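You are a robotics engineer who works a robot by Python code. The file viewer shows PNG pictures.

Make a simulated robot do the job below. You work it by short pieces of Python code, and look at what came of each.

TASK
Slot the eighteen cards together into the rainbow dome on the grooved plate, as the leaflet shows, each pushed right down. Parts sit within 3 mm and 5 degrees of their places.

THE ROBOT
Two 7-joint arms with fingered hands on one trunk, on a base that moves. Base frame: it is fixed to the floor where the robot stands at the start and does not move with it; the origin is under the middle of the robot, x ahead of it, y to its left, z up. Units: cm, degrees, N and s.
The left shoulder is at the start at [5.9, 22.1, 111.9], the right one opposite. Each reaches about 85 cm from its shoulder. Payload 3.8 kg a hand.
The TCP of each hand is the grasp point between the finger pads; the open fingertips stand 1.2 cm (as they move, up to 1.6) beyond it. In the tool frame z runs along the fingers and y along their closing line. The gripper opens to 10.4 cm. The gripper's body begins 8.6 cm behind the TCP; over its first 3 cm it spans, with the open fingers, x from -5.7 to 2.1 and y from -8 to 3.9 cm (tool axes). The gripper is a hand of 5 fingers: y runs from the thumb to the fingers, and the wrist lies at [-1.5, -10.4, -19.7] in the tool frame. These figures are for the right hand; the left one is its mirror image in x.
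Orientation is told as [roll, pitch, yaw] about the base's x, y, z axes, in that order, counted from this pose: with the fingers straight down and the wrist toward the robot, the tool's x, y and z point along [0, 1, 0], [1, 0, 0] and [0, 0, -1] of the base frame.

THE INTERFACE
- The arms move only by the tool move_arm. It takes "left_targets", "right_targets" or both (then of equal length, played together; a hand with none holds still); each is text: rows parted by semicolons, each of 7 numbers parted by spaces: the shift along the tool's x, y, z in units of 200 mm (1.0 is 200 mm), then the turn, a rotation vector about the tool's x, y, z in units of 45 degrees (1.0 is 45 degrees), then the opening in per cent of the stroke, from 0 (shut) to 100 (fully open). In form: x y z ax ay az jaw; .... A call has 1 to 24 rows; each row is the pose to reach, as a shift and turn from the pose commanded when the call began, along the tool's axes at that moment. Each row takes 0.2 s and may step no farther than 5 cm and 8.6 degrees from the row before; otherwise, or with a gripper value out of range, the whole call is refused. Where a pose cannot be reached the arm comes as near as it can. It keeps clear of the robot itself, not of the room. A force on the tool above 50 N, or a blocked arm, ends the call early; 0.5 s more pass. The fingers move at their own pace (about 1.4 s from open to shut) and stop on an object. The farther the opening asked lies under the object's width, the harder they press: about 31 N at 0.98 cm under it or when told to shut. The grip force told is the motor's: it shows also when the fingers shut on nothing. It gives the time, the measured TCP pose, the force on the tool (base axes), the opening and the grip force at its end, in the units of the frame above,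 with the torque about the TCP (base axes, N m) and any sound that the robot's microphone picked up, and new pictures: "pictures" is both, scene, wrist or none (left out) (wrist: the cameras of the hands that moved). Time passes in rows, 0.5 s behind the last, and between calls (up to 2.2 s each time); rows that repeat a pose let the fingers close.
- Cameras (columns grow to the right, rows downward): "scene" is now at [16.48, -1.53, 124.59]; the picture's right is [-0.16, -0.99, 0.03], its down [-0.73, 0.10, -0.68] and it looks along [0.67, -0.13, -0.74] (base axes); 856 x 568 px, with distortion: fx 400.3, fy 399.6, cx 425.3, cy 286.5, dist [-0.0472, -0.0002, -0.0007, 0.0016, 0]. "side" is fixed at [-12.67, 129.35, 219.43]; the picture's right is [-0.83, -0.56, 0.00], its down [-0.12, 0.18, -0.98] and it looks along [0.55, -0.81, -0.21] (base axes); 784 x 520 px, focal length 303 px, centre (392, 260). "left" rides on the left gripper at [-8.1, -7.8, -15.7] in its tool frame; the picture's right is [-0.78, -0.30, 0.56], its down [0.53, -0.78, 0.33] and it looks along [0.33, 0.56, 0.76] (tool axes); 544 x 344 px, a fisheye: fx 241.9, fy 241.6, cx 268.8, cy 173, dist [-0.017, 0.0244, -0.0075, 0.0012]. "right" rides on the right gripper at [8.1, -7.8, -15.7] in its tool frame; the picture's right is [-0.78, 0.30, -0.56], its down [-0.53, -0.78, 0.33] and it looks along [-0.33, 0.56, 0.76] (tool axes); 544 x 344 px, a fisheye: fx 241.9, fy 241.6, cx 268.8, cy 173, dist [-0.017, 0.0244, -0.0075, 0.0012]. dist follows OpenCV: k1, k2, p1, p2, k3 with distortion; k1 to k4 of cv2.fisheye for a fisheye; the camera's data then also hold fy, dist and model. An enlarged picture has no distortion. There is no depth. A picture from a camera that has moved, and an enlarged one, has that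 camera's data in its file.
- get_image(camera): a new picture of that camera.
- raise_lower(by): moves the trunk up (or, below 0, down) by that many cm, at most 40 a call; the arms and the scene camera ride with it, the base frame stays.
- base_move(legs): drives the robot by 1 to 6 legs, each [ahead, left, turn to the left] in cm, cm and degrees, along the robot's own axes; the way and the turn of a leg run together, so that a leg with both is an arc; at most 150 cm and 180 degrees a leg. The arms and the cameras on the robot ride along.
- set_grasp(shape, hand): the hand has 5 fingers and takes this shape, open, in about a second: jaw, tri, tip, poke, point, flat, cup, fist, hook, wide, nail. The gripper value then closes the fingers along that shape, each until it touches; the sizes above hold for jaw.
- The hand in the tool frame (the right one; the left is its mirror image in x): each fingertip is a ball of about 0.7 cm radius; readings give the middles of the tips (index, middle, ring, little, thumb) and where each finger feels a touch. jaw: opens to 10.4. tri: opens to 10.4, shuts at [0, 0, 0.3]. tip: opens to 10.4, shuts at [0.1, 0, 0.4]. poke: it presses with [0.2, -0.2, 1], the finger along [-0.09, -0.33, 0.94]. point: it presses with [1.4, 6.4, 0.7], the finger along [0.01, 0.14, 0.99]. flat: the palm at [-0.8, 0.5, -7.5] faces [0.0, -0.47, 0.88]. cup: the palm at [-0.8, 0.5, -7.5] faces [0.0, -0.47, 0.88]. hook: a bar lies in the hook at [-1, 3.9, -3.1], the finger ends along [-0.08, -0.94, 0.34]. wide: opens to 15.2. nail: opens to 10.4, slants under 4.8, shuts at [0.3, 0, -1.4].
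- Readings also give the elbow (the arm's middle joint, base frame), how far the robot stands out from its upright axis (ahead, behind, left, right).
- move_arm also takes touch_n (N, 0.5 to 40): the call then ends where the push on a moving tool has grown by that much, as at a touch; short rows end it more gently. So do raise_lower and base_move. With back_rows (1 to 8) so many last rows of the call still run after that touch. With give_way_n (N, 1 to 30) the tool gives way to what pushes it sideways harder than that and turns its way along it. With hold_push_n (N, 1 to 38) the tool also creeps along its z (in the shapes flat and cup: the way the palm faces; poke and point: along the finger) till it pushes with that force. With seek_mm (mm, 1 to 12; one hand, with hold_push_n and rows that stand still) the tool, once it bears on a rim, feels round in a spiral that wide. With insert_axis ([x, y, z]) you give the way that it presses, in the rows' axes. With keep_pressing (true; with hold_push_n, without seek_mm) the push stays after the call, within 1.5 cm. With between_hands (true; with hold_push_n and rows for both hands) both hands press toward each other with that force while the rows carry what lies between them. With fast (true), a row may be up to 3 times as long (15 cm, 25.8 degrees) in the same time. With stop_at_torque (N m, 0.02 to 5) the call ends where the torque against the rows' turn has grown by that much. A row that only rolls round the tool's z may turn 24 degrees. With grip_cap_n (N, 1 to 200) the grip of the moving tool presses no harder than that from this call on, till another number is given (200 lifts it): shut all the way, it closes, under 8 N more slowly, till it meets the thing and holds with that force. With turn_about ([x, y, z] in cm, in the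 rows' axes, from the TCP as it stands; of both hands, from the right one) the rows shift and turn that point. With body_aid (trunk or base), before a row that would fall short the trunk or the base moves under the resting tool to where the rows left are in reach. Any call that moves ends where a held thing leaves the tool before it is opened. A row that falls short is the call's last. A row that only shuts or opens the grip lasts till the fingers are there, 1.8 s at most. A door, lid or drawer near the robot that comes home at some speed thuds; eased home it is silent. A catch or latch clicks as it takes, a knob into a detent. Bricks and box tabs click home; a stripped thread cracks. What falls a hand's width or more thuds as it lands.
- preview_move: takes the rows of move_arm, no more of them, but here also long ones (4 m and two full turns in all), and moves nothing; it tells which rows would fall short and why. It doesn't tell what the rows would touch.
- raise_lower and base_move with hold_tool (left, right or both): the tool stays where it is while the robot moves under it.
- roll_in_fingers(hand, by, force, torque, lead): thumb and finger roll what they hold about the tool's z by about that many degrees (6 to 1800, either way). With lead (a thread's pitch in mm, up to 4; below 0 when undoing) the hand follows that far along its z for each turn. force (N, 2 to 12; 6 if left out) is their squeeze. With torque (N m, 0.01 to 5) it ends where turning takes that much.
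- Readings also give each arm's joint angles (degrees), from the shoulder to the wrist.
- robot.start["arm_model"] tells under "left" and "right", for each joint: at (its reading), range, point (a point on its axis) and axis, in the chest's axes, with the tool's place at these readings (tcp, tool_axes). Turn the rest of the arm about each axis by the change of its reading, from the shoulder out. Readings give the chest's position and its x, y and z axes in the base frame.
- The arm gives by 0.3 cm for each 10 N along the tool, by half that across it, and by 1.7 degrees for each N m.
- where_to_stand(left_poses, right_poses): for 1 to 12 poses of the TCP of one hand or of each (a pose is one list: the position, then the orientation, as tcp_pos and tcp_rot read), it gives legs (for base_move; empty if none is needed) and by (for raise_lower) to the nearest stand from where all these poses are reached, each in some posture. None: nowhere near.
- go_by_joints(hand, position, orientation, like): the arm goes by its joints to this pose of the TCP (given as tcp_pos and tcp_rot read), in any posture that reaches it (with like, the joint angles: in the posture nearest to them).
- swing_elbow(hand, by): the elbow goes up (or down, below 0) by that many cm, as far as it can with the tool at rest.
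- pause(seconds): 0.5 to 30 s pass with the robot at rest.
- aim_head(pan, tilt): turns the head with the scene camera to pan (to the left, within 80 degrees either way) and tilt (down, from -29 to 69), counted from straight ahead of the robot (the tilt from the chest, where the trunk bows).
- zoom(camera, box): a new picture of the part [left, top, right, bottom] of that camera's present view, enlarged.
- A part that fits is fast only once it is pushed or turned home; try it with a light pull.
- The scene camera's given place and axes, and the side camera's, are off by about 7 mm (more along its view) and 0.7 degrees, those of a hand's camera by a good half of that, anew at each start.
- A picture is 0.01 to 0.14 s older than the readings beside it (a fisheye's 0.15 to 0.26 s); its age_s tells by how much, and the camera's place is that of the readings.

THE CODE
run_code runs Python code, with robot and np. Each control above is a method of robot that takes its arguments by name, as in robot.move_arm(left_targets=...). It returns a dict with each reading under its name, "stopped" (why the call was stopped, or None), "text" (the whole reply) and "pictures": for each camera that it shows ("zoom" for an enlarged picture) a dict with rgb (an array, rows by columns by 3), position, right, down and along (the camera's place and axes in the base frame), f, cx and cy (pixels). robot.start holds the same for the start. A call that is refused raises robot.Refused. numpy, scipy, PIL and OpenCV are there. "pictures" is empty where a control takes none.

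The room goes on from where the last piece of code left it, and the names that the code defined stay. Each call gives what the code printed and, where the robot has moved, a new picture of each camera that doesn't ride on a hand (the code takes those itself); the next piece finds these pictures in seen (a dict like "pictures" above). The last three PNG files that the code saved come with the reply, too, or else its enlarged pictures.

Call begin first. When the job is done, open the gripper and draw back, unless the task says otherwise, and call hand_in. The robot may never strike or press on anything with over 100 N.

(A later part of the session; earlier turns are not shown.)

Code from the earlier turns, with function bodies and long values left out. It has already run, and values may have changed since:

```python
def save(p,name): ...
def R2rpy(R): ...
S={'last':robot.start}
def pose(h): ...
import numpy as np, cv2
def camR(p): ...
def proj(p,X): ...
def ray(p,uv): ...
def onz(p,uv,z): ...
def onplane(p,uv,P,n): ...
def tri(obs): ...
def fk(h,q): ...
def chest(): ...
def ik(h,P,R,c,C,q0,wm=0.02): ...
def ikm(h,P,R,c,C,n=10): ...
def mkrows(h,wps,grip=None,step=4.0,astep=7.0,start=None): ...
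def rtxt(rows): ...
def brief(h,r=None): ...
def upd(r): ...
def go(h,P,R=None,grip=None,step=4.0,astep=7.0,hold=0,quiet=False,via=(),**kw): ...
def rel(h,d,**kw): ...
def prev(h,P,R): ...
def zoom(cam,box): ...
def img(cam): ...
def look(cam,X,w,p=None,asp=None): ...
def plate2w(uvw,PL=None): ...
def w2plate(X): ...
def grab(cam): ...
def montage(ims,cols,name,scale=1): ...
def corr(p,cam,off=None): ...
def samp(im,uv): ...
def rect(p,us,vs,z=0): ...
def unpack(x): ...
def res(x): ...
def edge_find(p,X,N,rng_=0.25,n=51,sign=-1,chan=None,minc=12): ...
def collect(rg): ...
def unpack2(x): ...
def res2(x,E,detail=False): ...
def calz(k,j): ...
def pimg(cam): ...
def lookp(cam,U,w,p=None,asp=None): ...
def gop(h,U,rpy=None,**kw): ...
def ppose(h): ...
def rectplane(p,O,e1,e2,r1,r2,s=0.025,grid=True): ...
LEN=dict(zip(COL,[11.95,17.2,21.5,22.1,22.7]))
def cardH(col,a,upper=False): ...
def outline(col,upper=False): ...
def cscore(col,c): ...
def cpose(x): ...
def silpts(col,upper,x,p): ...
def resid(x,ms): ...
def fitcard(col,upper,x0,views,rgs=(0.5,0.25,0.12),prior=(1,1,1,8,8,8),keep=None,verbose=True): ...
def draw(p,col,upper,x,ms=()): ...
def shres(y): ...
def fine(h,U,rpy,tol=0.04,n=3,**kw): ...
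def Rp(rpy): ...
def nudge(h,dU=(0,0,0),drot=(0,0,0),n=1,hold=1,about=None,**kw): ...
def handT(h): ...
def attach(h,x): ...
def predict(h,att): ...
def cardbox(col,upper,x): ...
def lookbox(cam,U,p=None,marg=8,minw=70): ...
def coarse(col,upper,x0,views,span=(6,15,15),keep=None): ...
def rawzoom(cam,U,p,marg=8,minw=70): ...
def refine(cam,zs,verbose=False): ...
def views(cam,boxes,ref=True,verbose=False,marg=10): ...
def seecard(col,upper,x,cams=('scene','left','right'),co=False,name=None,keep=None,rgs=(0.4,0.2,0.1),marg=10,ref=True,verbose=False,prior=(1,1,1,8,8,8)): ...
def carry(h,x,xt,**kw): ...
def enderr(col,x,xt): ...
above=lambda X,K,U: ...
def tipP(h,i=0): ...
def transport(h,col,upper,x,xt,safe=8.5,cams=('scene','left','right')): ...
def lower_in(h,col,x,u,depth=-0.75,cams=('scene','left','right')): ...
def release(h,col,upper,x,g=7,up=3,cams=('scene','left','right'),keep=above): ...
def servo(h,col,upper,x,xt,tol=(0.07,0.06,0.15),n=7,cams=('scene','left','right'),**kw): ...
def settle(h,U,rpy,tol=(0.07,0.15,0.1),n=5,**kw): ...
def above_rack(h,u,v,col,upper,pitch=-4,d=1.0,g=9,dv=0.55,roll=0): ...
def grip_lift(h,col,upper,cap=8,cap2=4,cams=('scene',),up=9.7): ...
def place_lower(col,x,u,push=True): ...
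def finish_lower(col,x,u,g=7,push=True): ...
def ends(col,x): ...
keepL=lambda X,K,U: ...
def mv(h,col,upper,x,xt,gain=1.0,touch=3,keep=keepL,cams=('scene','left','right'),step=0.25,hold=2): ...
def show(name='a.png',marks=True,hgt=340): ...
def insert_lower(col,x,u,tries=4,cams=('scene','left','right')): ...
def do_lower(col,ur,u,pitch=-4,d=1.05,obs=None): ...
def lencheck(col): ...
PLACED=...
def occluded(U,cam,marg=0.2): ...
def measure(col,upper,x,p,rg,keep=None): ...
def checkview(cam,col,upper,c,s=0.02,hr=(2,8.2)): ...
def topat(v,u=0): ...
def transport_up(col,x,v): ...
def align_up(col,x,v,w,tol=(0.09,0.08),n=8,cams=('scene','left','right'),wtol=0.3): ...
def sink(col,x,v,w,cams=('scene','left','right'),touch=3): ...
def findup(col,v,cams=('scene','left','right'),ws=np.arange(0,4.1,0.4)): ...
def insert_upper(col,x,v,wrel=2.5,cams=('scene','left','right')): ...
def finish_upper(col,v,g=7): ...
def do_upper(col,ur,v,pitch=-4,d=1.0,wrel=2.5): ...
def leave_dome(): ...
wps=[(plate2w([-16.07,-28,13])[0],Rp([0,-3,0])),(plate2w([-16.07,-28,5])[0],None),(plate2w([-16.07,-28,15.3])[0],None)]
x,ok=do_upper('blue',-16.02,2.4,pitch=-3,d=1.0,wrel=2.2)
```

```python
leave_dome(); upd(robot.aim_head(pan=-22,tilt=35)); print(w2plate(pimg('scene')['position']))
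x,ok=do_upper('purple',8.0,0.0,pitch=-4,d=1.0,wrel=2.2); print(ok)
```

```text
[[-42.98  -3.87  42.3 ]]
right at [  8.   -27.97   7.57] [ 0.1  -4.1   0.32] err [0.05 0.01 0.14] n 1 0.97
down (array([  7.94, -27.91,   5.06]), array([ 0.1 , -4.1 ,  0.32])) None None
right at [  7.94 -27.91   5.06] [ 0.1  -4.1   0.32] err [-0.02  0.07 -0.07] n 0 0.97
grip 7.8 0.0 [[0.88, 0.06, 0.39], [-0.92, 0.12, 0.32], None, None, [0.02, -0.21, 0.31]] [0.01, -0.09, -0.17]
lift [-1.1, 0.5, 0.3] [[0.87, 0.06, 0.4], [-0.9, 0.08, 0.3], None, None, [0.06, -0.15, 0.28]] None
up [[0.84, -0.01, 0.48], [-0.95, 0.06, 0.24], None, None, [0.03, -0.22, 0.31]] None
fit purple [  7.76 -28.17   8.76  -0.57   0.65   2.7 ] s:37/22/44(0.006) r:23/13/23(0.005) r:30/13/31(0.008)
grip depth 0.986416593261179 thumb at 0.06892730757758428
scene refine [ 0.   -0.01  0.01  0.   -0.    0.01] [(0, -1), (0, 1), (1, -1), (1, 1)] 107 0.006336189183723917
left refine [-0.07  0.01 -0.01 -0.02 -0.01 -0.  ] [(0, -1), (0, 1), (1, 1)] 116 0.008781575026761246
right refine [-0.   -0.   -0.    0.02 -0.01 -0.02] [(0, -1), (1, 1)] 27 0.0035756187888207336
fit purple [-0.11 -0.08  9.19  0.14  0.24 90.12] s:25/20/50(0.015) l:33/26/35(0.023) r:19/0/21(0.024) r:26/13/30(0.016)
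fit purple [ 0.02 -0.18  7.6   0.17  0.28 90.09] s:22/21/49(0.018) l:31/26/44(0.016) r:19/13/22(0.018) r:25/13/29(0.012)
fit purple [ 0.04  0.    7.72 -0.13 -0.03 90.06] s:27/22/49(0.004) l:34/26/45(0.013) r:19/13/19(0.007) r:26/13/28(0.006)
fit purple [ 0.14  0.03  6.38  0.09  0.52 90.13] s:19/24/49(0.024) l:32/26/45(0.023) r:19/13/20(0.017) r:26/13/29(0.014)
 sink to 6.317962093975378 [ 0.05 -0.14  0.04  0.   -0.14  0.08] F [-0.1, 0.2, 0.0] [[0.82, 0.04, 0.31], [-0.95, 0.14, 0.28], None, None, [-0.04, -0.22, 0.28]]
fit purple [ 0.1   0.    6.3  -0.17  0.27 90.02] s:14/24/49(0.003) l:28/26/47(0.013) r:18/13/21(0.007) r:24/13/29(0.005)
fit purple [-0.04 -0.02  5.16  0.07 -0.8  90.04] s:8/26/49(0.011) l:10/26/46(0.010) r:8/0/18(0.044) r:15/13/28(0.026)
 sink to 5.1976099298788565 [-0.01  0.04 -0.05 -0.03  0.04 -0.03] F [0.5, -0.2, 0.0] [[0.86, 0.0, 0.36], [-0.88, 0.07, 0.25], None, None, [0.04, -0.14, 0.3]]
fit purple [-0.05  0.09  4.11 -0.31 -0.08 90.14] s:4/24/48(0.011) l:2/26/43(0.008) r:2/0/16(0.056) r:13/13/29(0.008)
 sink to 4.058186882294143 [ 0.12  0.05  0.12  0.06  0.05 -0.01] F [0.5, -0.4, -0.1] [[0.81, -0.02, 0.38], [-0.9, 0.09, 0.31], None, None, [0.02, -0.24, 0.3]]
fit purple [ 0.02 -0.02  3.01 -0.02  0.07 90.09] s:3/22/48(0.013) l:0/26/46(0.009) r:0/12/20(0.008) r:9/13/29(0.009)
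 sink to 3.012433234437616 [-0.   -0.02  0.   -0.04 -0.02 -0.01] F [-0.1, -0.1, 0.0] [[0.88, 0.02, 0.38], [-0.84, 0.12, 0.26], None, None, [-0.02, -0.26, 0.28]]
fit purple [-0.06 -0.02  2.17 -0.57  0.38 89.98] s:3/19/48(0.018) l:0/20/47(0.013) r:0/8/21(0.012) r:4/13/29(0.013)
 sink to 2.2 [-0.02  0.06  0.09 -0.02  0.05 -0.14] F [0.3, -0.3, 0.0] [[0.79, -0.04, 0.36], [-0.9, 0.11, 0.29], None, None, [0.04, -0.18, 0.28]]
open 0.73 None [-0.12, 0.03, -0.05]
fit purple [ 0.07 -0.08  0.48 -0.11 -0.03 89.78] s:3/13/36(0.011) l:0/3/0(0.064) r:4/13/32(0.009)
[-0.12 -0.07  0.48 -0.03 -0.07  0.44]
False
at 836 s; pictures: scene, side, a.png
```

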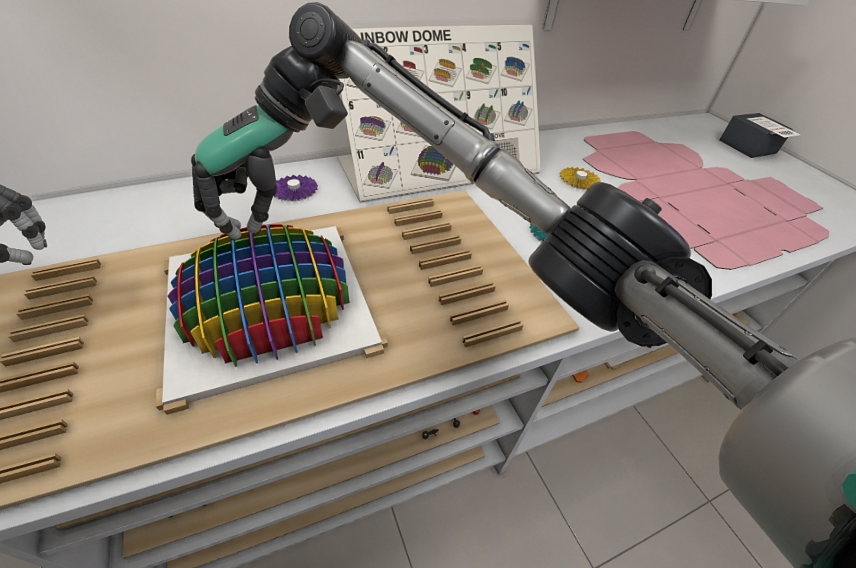

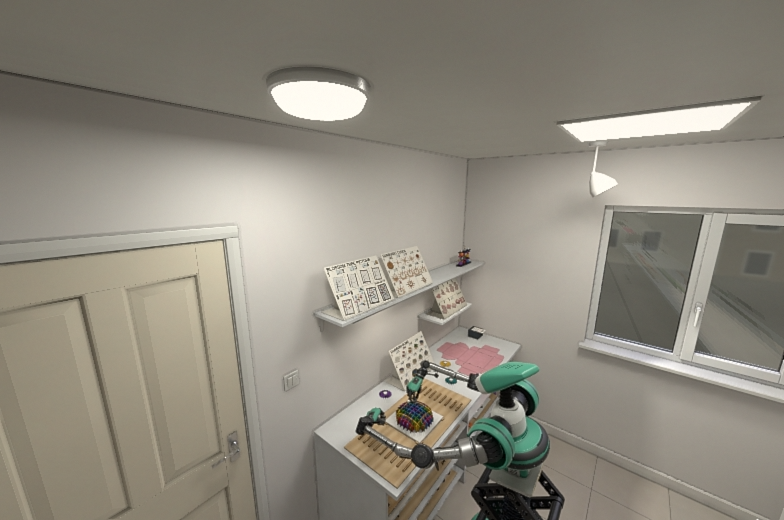

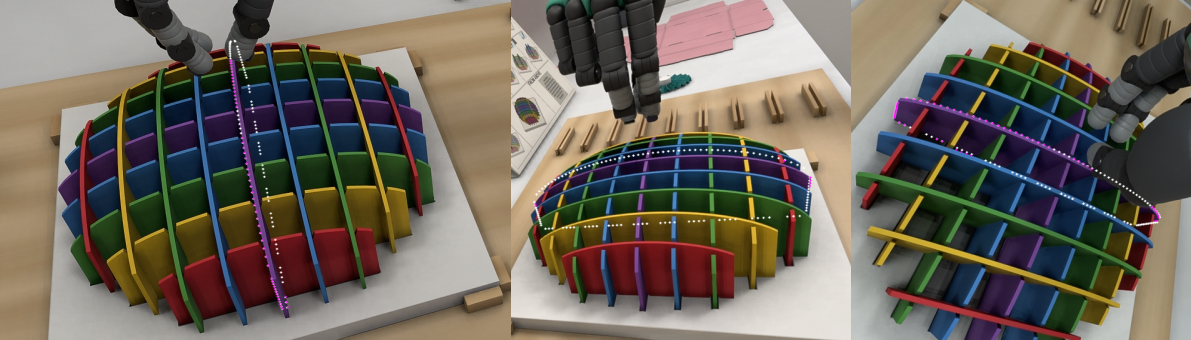

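```python
gop('right',[1.2,0,14],[0,0,90],hold=1,quiet=True); upd(robot.set_grasp(shape='poke',hand='right')); nudge('right',hold=4)
def press(u,v,top,f=5):
    t=tipP('right'); P=handT('right')[0]
    gop('right',P+np.array([u,v,max(top+2.0,t[2]-3)])-t,[0,0,90],hold=3,quiet=True,step=1.5,touch_n=4)
    for i in range(4):
        t=tipP('right'); d=np.array([u,v,top+1.6])-t
        if abs(d[0])<0.2 and abs(d[1])<0.09 and abs(d[2])<0.3: break
        nudge('right',d*[0.8,0.8,1],n=max(1,int(abs(d[2])/0.6)),hold=3,touch_n=4)
    t=tipP('right'); r=nudge('right',(0,0,top-0.15-t[2]),n=9,hold=1,touch_n=f); t=tipP('right')
    print('press',u,v,'tip',t,'above top %.2f'%(t[2]-top),'F',r['right_contact_force'],bool(r['stopped']),r.get('right_touch'))
    nudge('right',(0,0,2.6),n=3,hold=0)
for v in (0,2.4,-2.4):
    press(1.2,v,topat(v,1.2))
x=findup('purple',0.0,ws=[0,0.2,0.5])
```

```text
press 1.2 0 tip [1.12 0.1  7.59] above top 0.39 F [-0.3, 0.4, 1.3] True [[0.26, 0.16, 0.81], None, None, None, None]
press 1.2 2.4 tip [1.39 2.54 7.34] above top 0.24 F [0.6, 1.4, 4.3] False [[0.4, -0.33, 0.6], None, None, None, None]
press 1.2 -2.4 tip [ 1.08 -2.58  7.47] above top 0.37 F [0.7, 0.3, 2.9] True [[0.24, -0.07, 0.89], None, None, None, None]
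fit purple [ 0.   -0.03  0.05 -0.06  0.01 89.98] s:0/13/44(0.003) l:0/4/44(0.007) r:0/13/27(0.002)
at 865 s; pictures: scene, side, a.png
```

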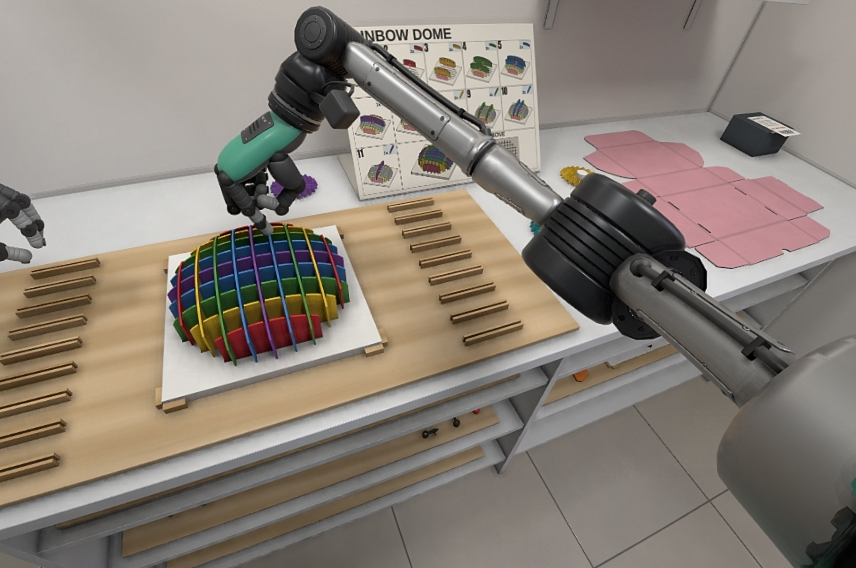

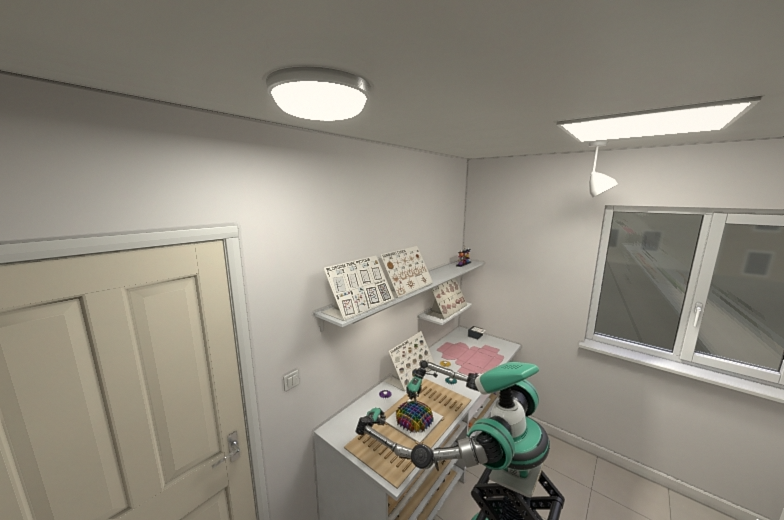

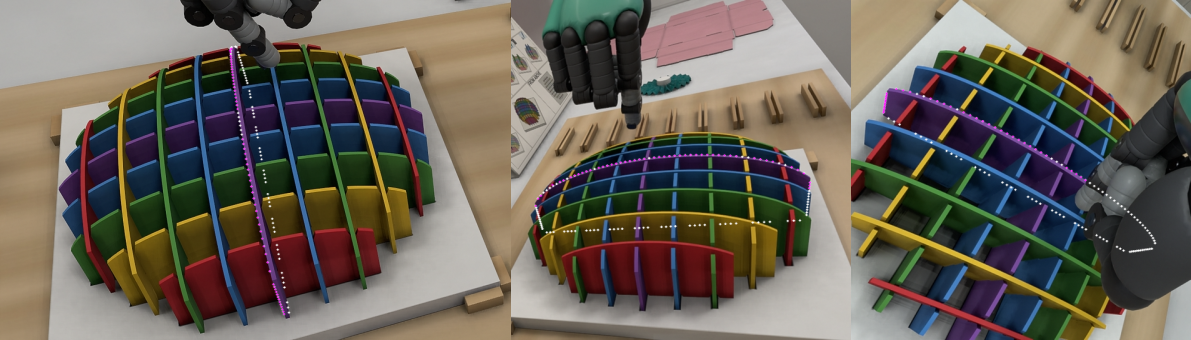

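```python
PLACED.append(('purple',True,0.0))
for v in (-4.8,-7.2,-9.6): press(1.2,v,topat(v,1.2))
P=handT('right')[0]; gop('right',[P[0],P[1],12],hold=0,quiet=True,step=2); gop('right',[P[0],4.8,12],hold=2,quiet=True,step=3)
for v in (4.8,7.2,9.6): press(1.2,v,topat(v,1.2))
P=handT('right')[0]; gop('right',[P[0],P[1],14],hold=0,quiet=True,step=2)
gop('right',[4,-26,12],[22,-26,55],hold=3,step=3)
upd(robot.aim_head(pan=0,tilt=35)); upd(robot.pause(seconds=1))
B=np.array([[a*12,b*12,w] for a in(-1,1) for b in(-1,1) for w in(0,6)])
VV={c:views(c,[B],marg=0)[0] for c in('scene','left','right')}
save(VV['scene'],'a.png'); montage([VV['left'],VV['right']],2,'b.png')
```

```text
press 1.2 -4.8 tip [ 1.13 -4.78  7.4 ] above top 0.62 F [1.4, -0.4, 1.3] True [[0.32, -0.04, 0.86], None, None, None, None]
press 1.2 -7.2 tip [ 1.22 -7.45  6.72] above top 0.52 F [0.7, -0.2, 2.1] True [[0.23, -0.21, 0.81], None, None, None, None]
press 1.2 -9.6 tip [ 1.12 -9.67  5.59] above top 0.38 F [-0.2, 0.0, 1.5] True [[0.28, -0.08, 0.89], None, None, None, None]
press 1.2 4.8 tip [1.43 4.79 7.17] above top 0.39 F [0.8, -1.0, 2.8] True [[0.35, -0.08, 0.87], None, None, None, None]
press 1.2 7.2 tip [1.03 7.07 6.52] above top 0.32 F [0.4, -0.3, 2.2] True [[0.3, -0.07, 0.86], None, None, None, None]
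press 1.2 9.6 tip [1.21 9.61 5.54] above top 0.33 F [0.5, 1.2, 1.8] True [[0.07, 0.1, 0.82], None, None, None, None]
right t 908.5 pos [69.06, -38.51, 94.72] rot [21.9, -26.2, 50.0] F [-0.12, -0.68, 0.15] M [0.01, -0.01, 0.01] gap 0.0 gf 0.1 stop: None
at 911 s; pictures: scene, side, a.png, b.png
```

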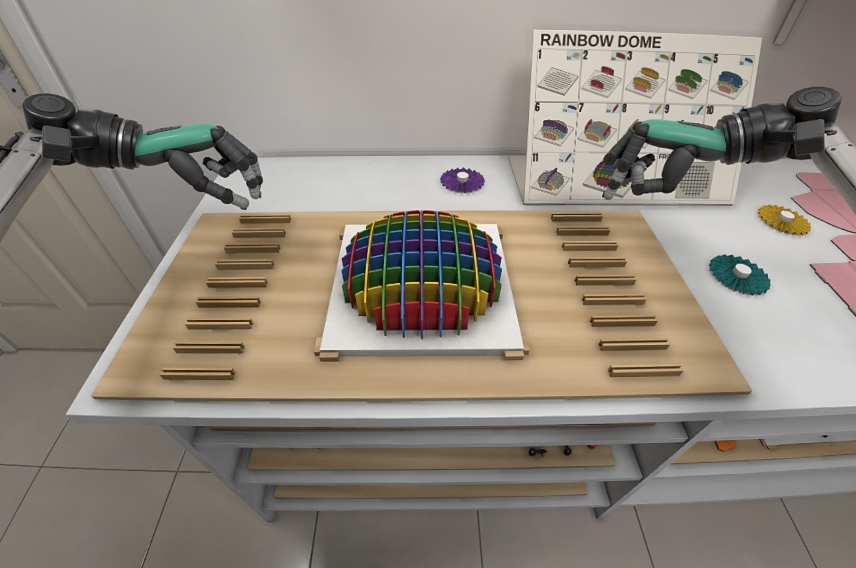

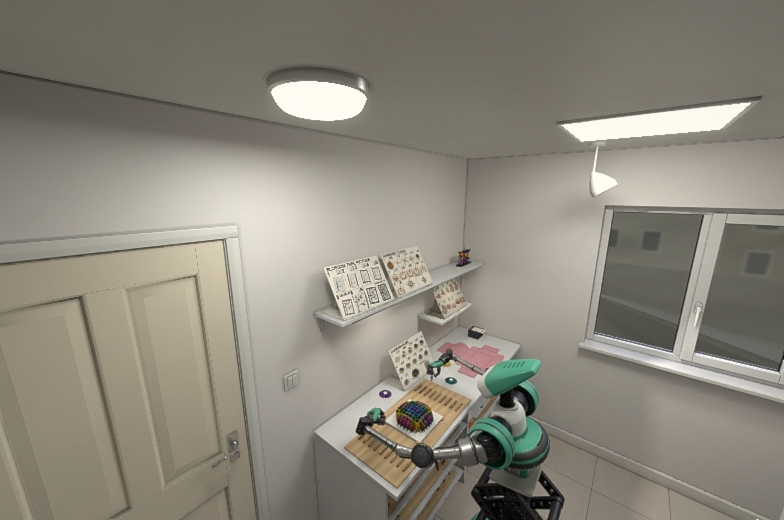

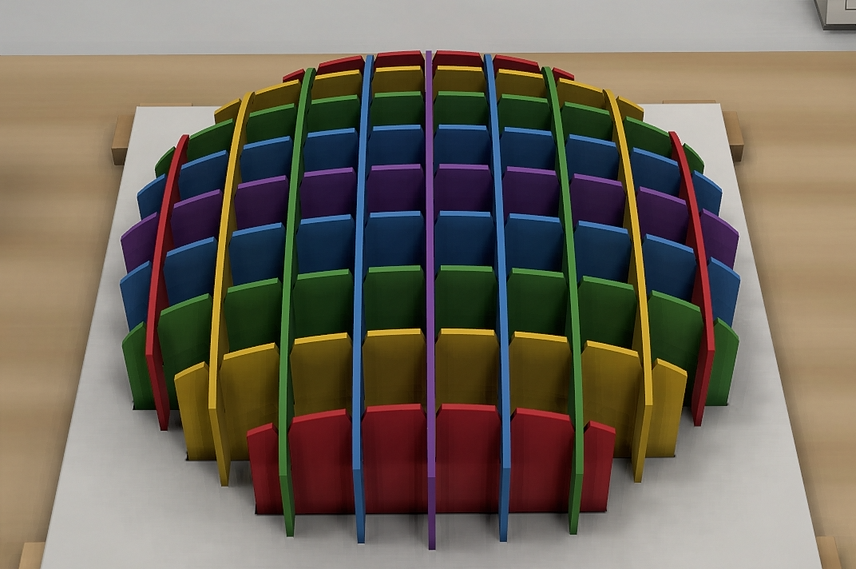

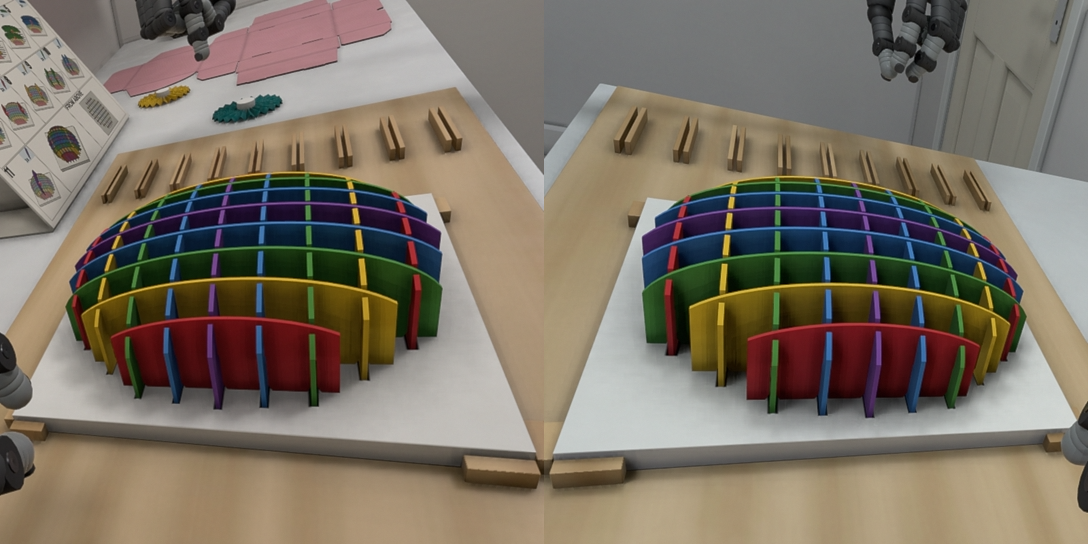

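```python
VL=list(VV.values()); ov=[v['rgb'].copy() for v in VL]
for col,up,c in PLACED:
    x0=np.array([0,c,0.02,0,0,90.]) if up else np.array([c,0,-1.04,0,0,0.]); S['skip']=(up,c)
    xx,ms=fitcard(col,up,x0,VL,rgs=(0.3,0.15),keep=keepL,prior=(.5,.5,.5,2,2,2),verbose=False)
    n=sum(len(m['X']) for m in ms); e=enderr(col,xx,x0)
    print('upper' if up else 'lower',col,c,'max err cm %.2f'%np.abs(e).max(),'dz',e[:,2],'ang %.1f'%np.abs(xx[3:]-x0[3:]).max(),'pts',n)
    O,M=cpose(x0); a=np.arange(-LEN[col]/2,LEN[col]/2,0.3); P=O+np.c_[0*a,a,cardH(col,a,up)]@M.T
    for v,im in zip(VL,ov):
        for u in proj(v,plate2w(P)): cv2.circle(im,tuple(np.round(u*16).astype(int)),12,(255,255,255),-1,cv2.LINE_AA,4)
S['skip']=None
save(ov[0],'a.png'); montage(ov[1:],2,'b.png')
gop('right',[-6,-30,22],[0,-5,20],hold=1,step=3,quiet=True); gop('left',[-6,30,22],[0,-5,-20],hold=1,step=3,quiet=True)
upd(robot.set_grasp(shape='jaw',hand='right')); upd(robot.set_grasp(shape='jaw',hand='left'))
r=upd(robot.pause(seconds=2)); brief('left'); brief('right')
```

```text
lower red 9.6 max err cm 0.05 dz [-0.01 -0.  ] ang 0.3 pts 70
lower red -9.6 max err cm 0.05 dz [0.05 0.03] ang 0.3 pts 101
lower yellow 7.2 max err cm 0.05 dz [0. 0.] ang 0.3 pts 71
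lower yellow -7.2 max err cm 0.04 dz [0.03 0.04] ang 0.1 pts 106
lower green 4.8 max err cm 0.06 dz [-0.01  0.01] ang 0.1 pts 93
lower green -4.8 max err cm 0.07 dz [0.03 0.07] ang 0.1 pts 58
lower blue 2.4 max err cm 0.04 dz [ 0.   -0.01] ang 0.2 pts 104
lower blue -2.4 max err cm 0.04 dz [0.01 0.  ] ang 0.0 pts 115
lower purple 0.0 max err cm 0.04 dz [0. 0.] ang 0.1 pts 116
upper red 9.6 max err cm 0.07 dz [0.07 0.05] ang 0.4 pts 94
upper red -9.6 max err cm 0.07 dz [0.07 0.02] ang 0.2 pts 92
upper yellow 7.2 max err cm 0.06 dz [0.06 0.02] ang 0.1 pts 123
upper yellow -7.2 max err cm 0.05 dz [0.05 0.02] ang 0.2 pts 100
upper green 4.8 max err cm 0.06 dz [0.06 0.01] ang 0.1 pts 129
upper green -4.8 max err cm 0.06 dz [0.06 0.  ] ang 0.2 pts 145
upper blue -2.4 max err cm 0.06 dz [0.06 0.01] ang 0.2 pts 145
upper blue 2.4 max err cm 0.06 dz [0.06 0.02] ang 0.1 pts 141
upper purple 0.0 max err cm 0.07 dz [0.07 0.02] ang 0.1 pts 100
left t 919.5 pos [63.79, 18.02, 104.41] rot [0.0, -5.1, -25.1] F [-0.07, 0.04, 0.09] M [-0.01, 0.02, 0.02] gap 9.74 gf 0.0 stop: None
right t 919.5 pos [58.78, -41.78, 104.49] rot [-0.3, -5.1, 15.2] F [0.15, 0.16, 0.02] M [0.02, 0.05, 0.01] gap 9.84 gf 0.1 stop: None
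at 920 s; pictures: scene, side, a.png, b.png
```

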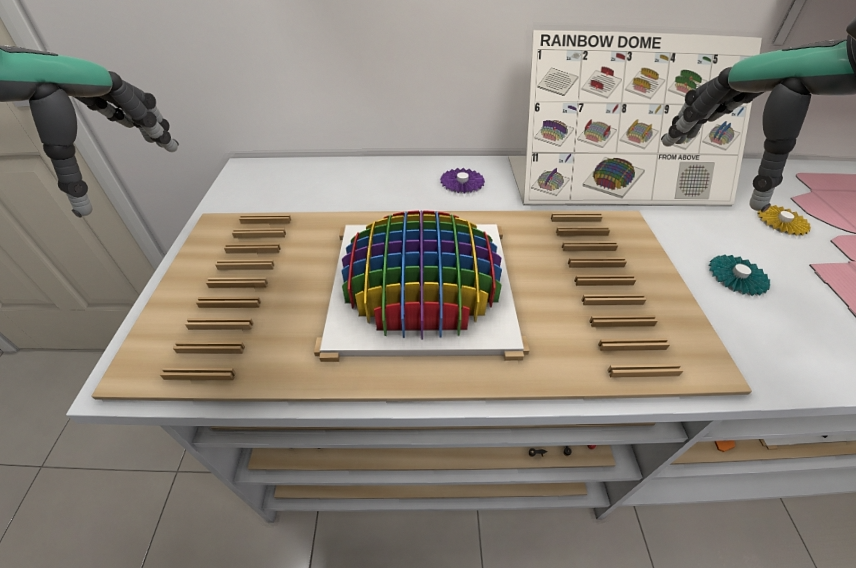

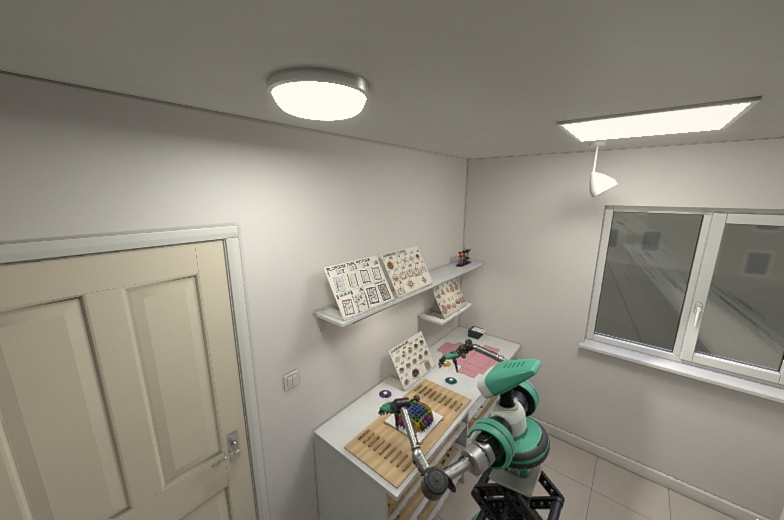

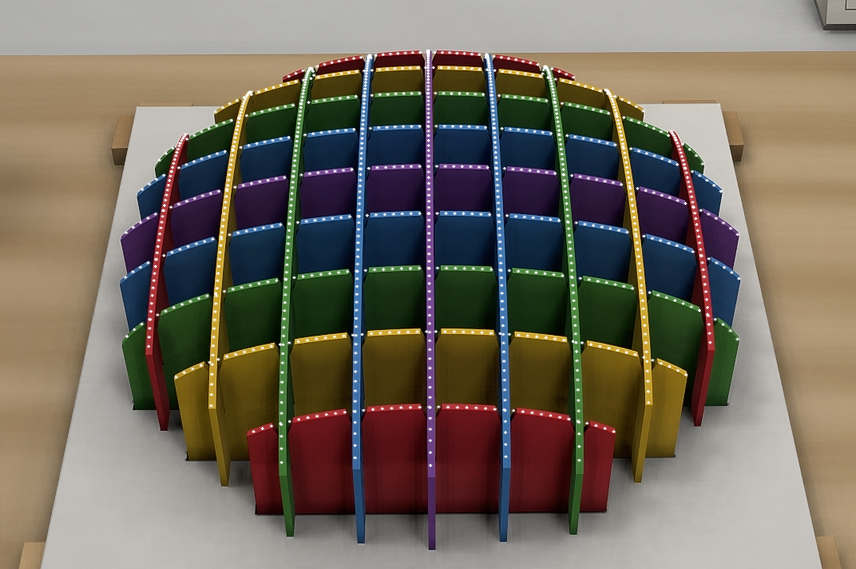

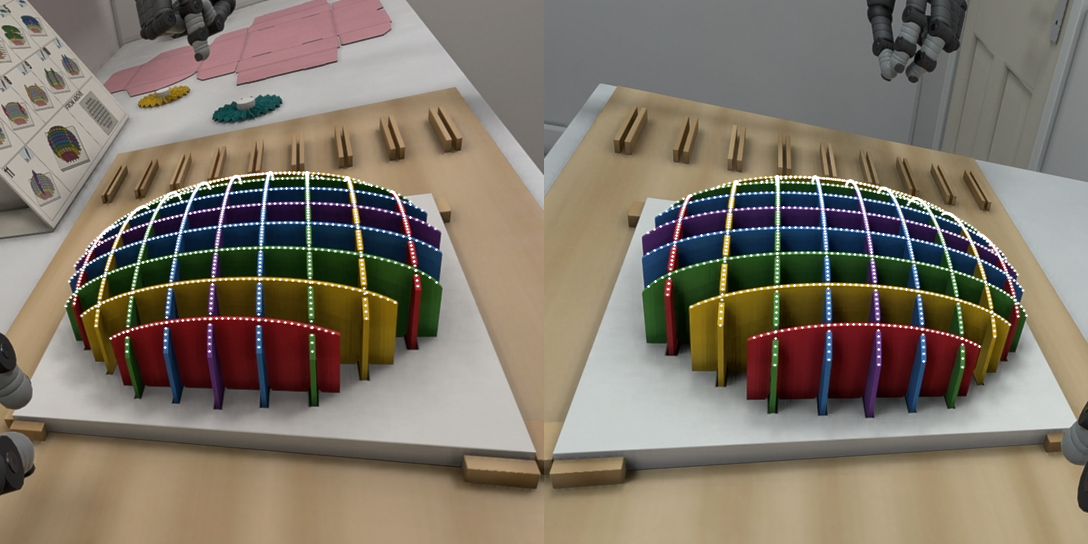

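Request:
hand_in()

```text
Handed in.
```

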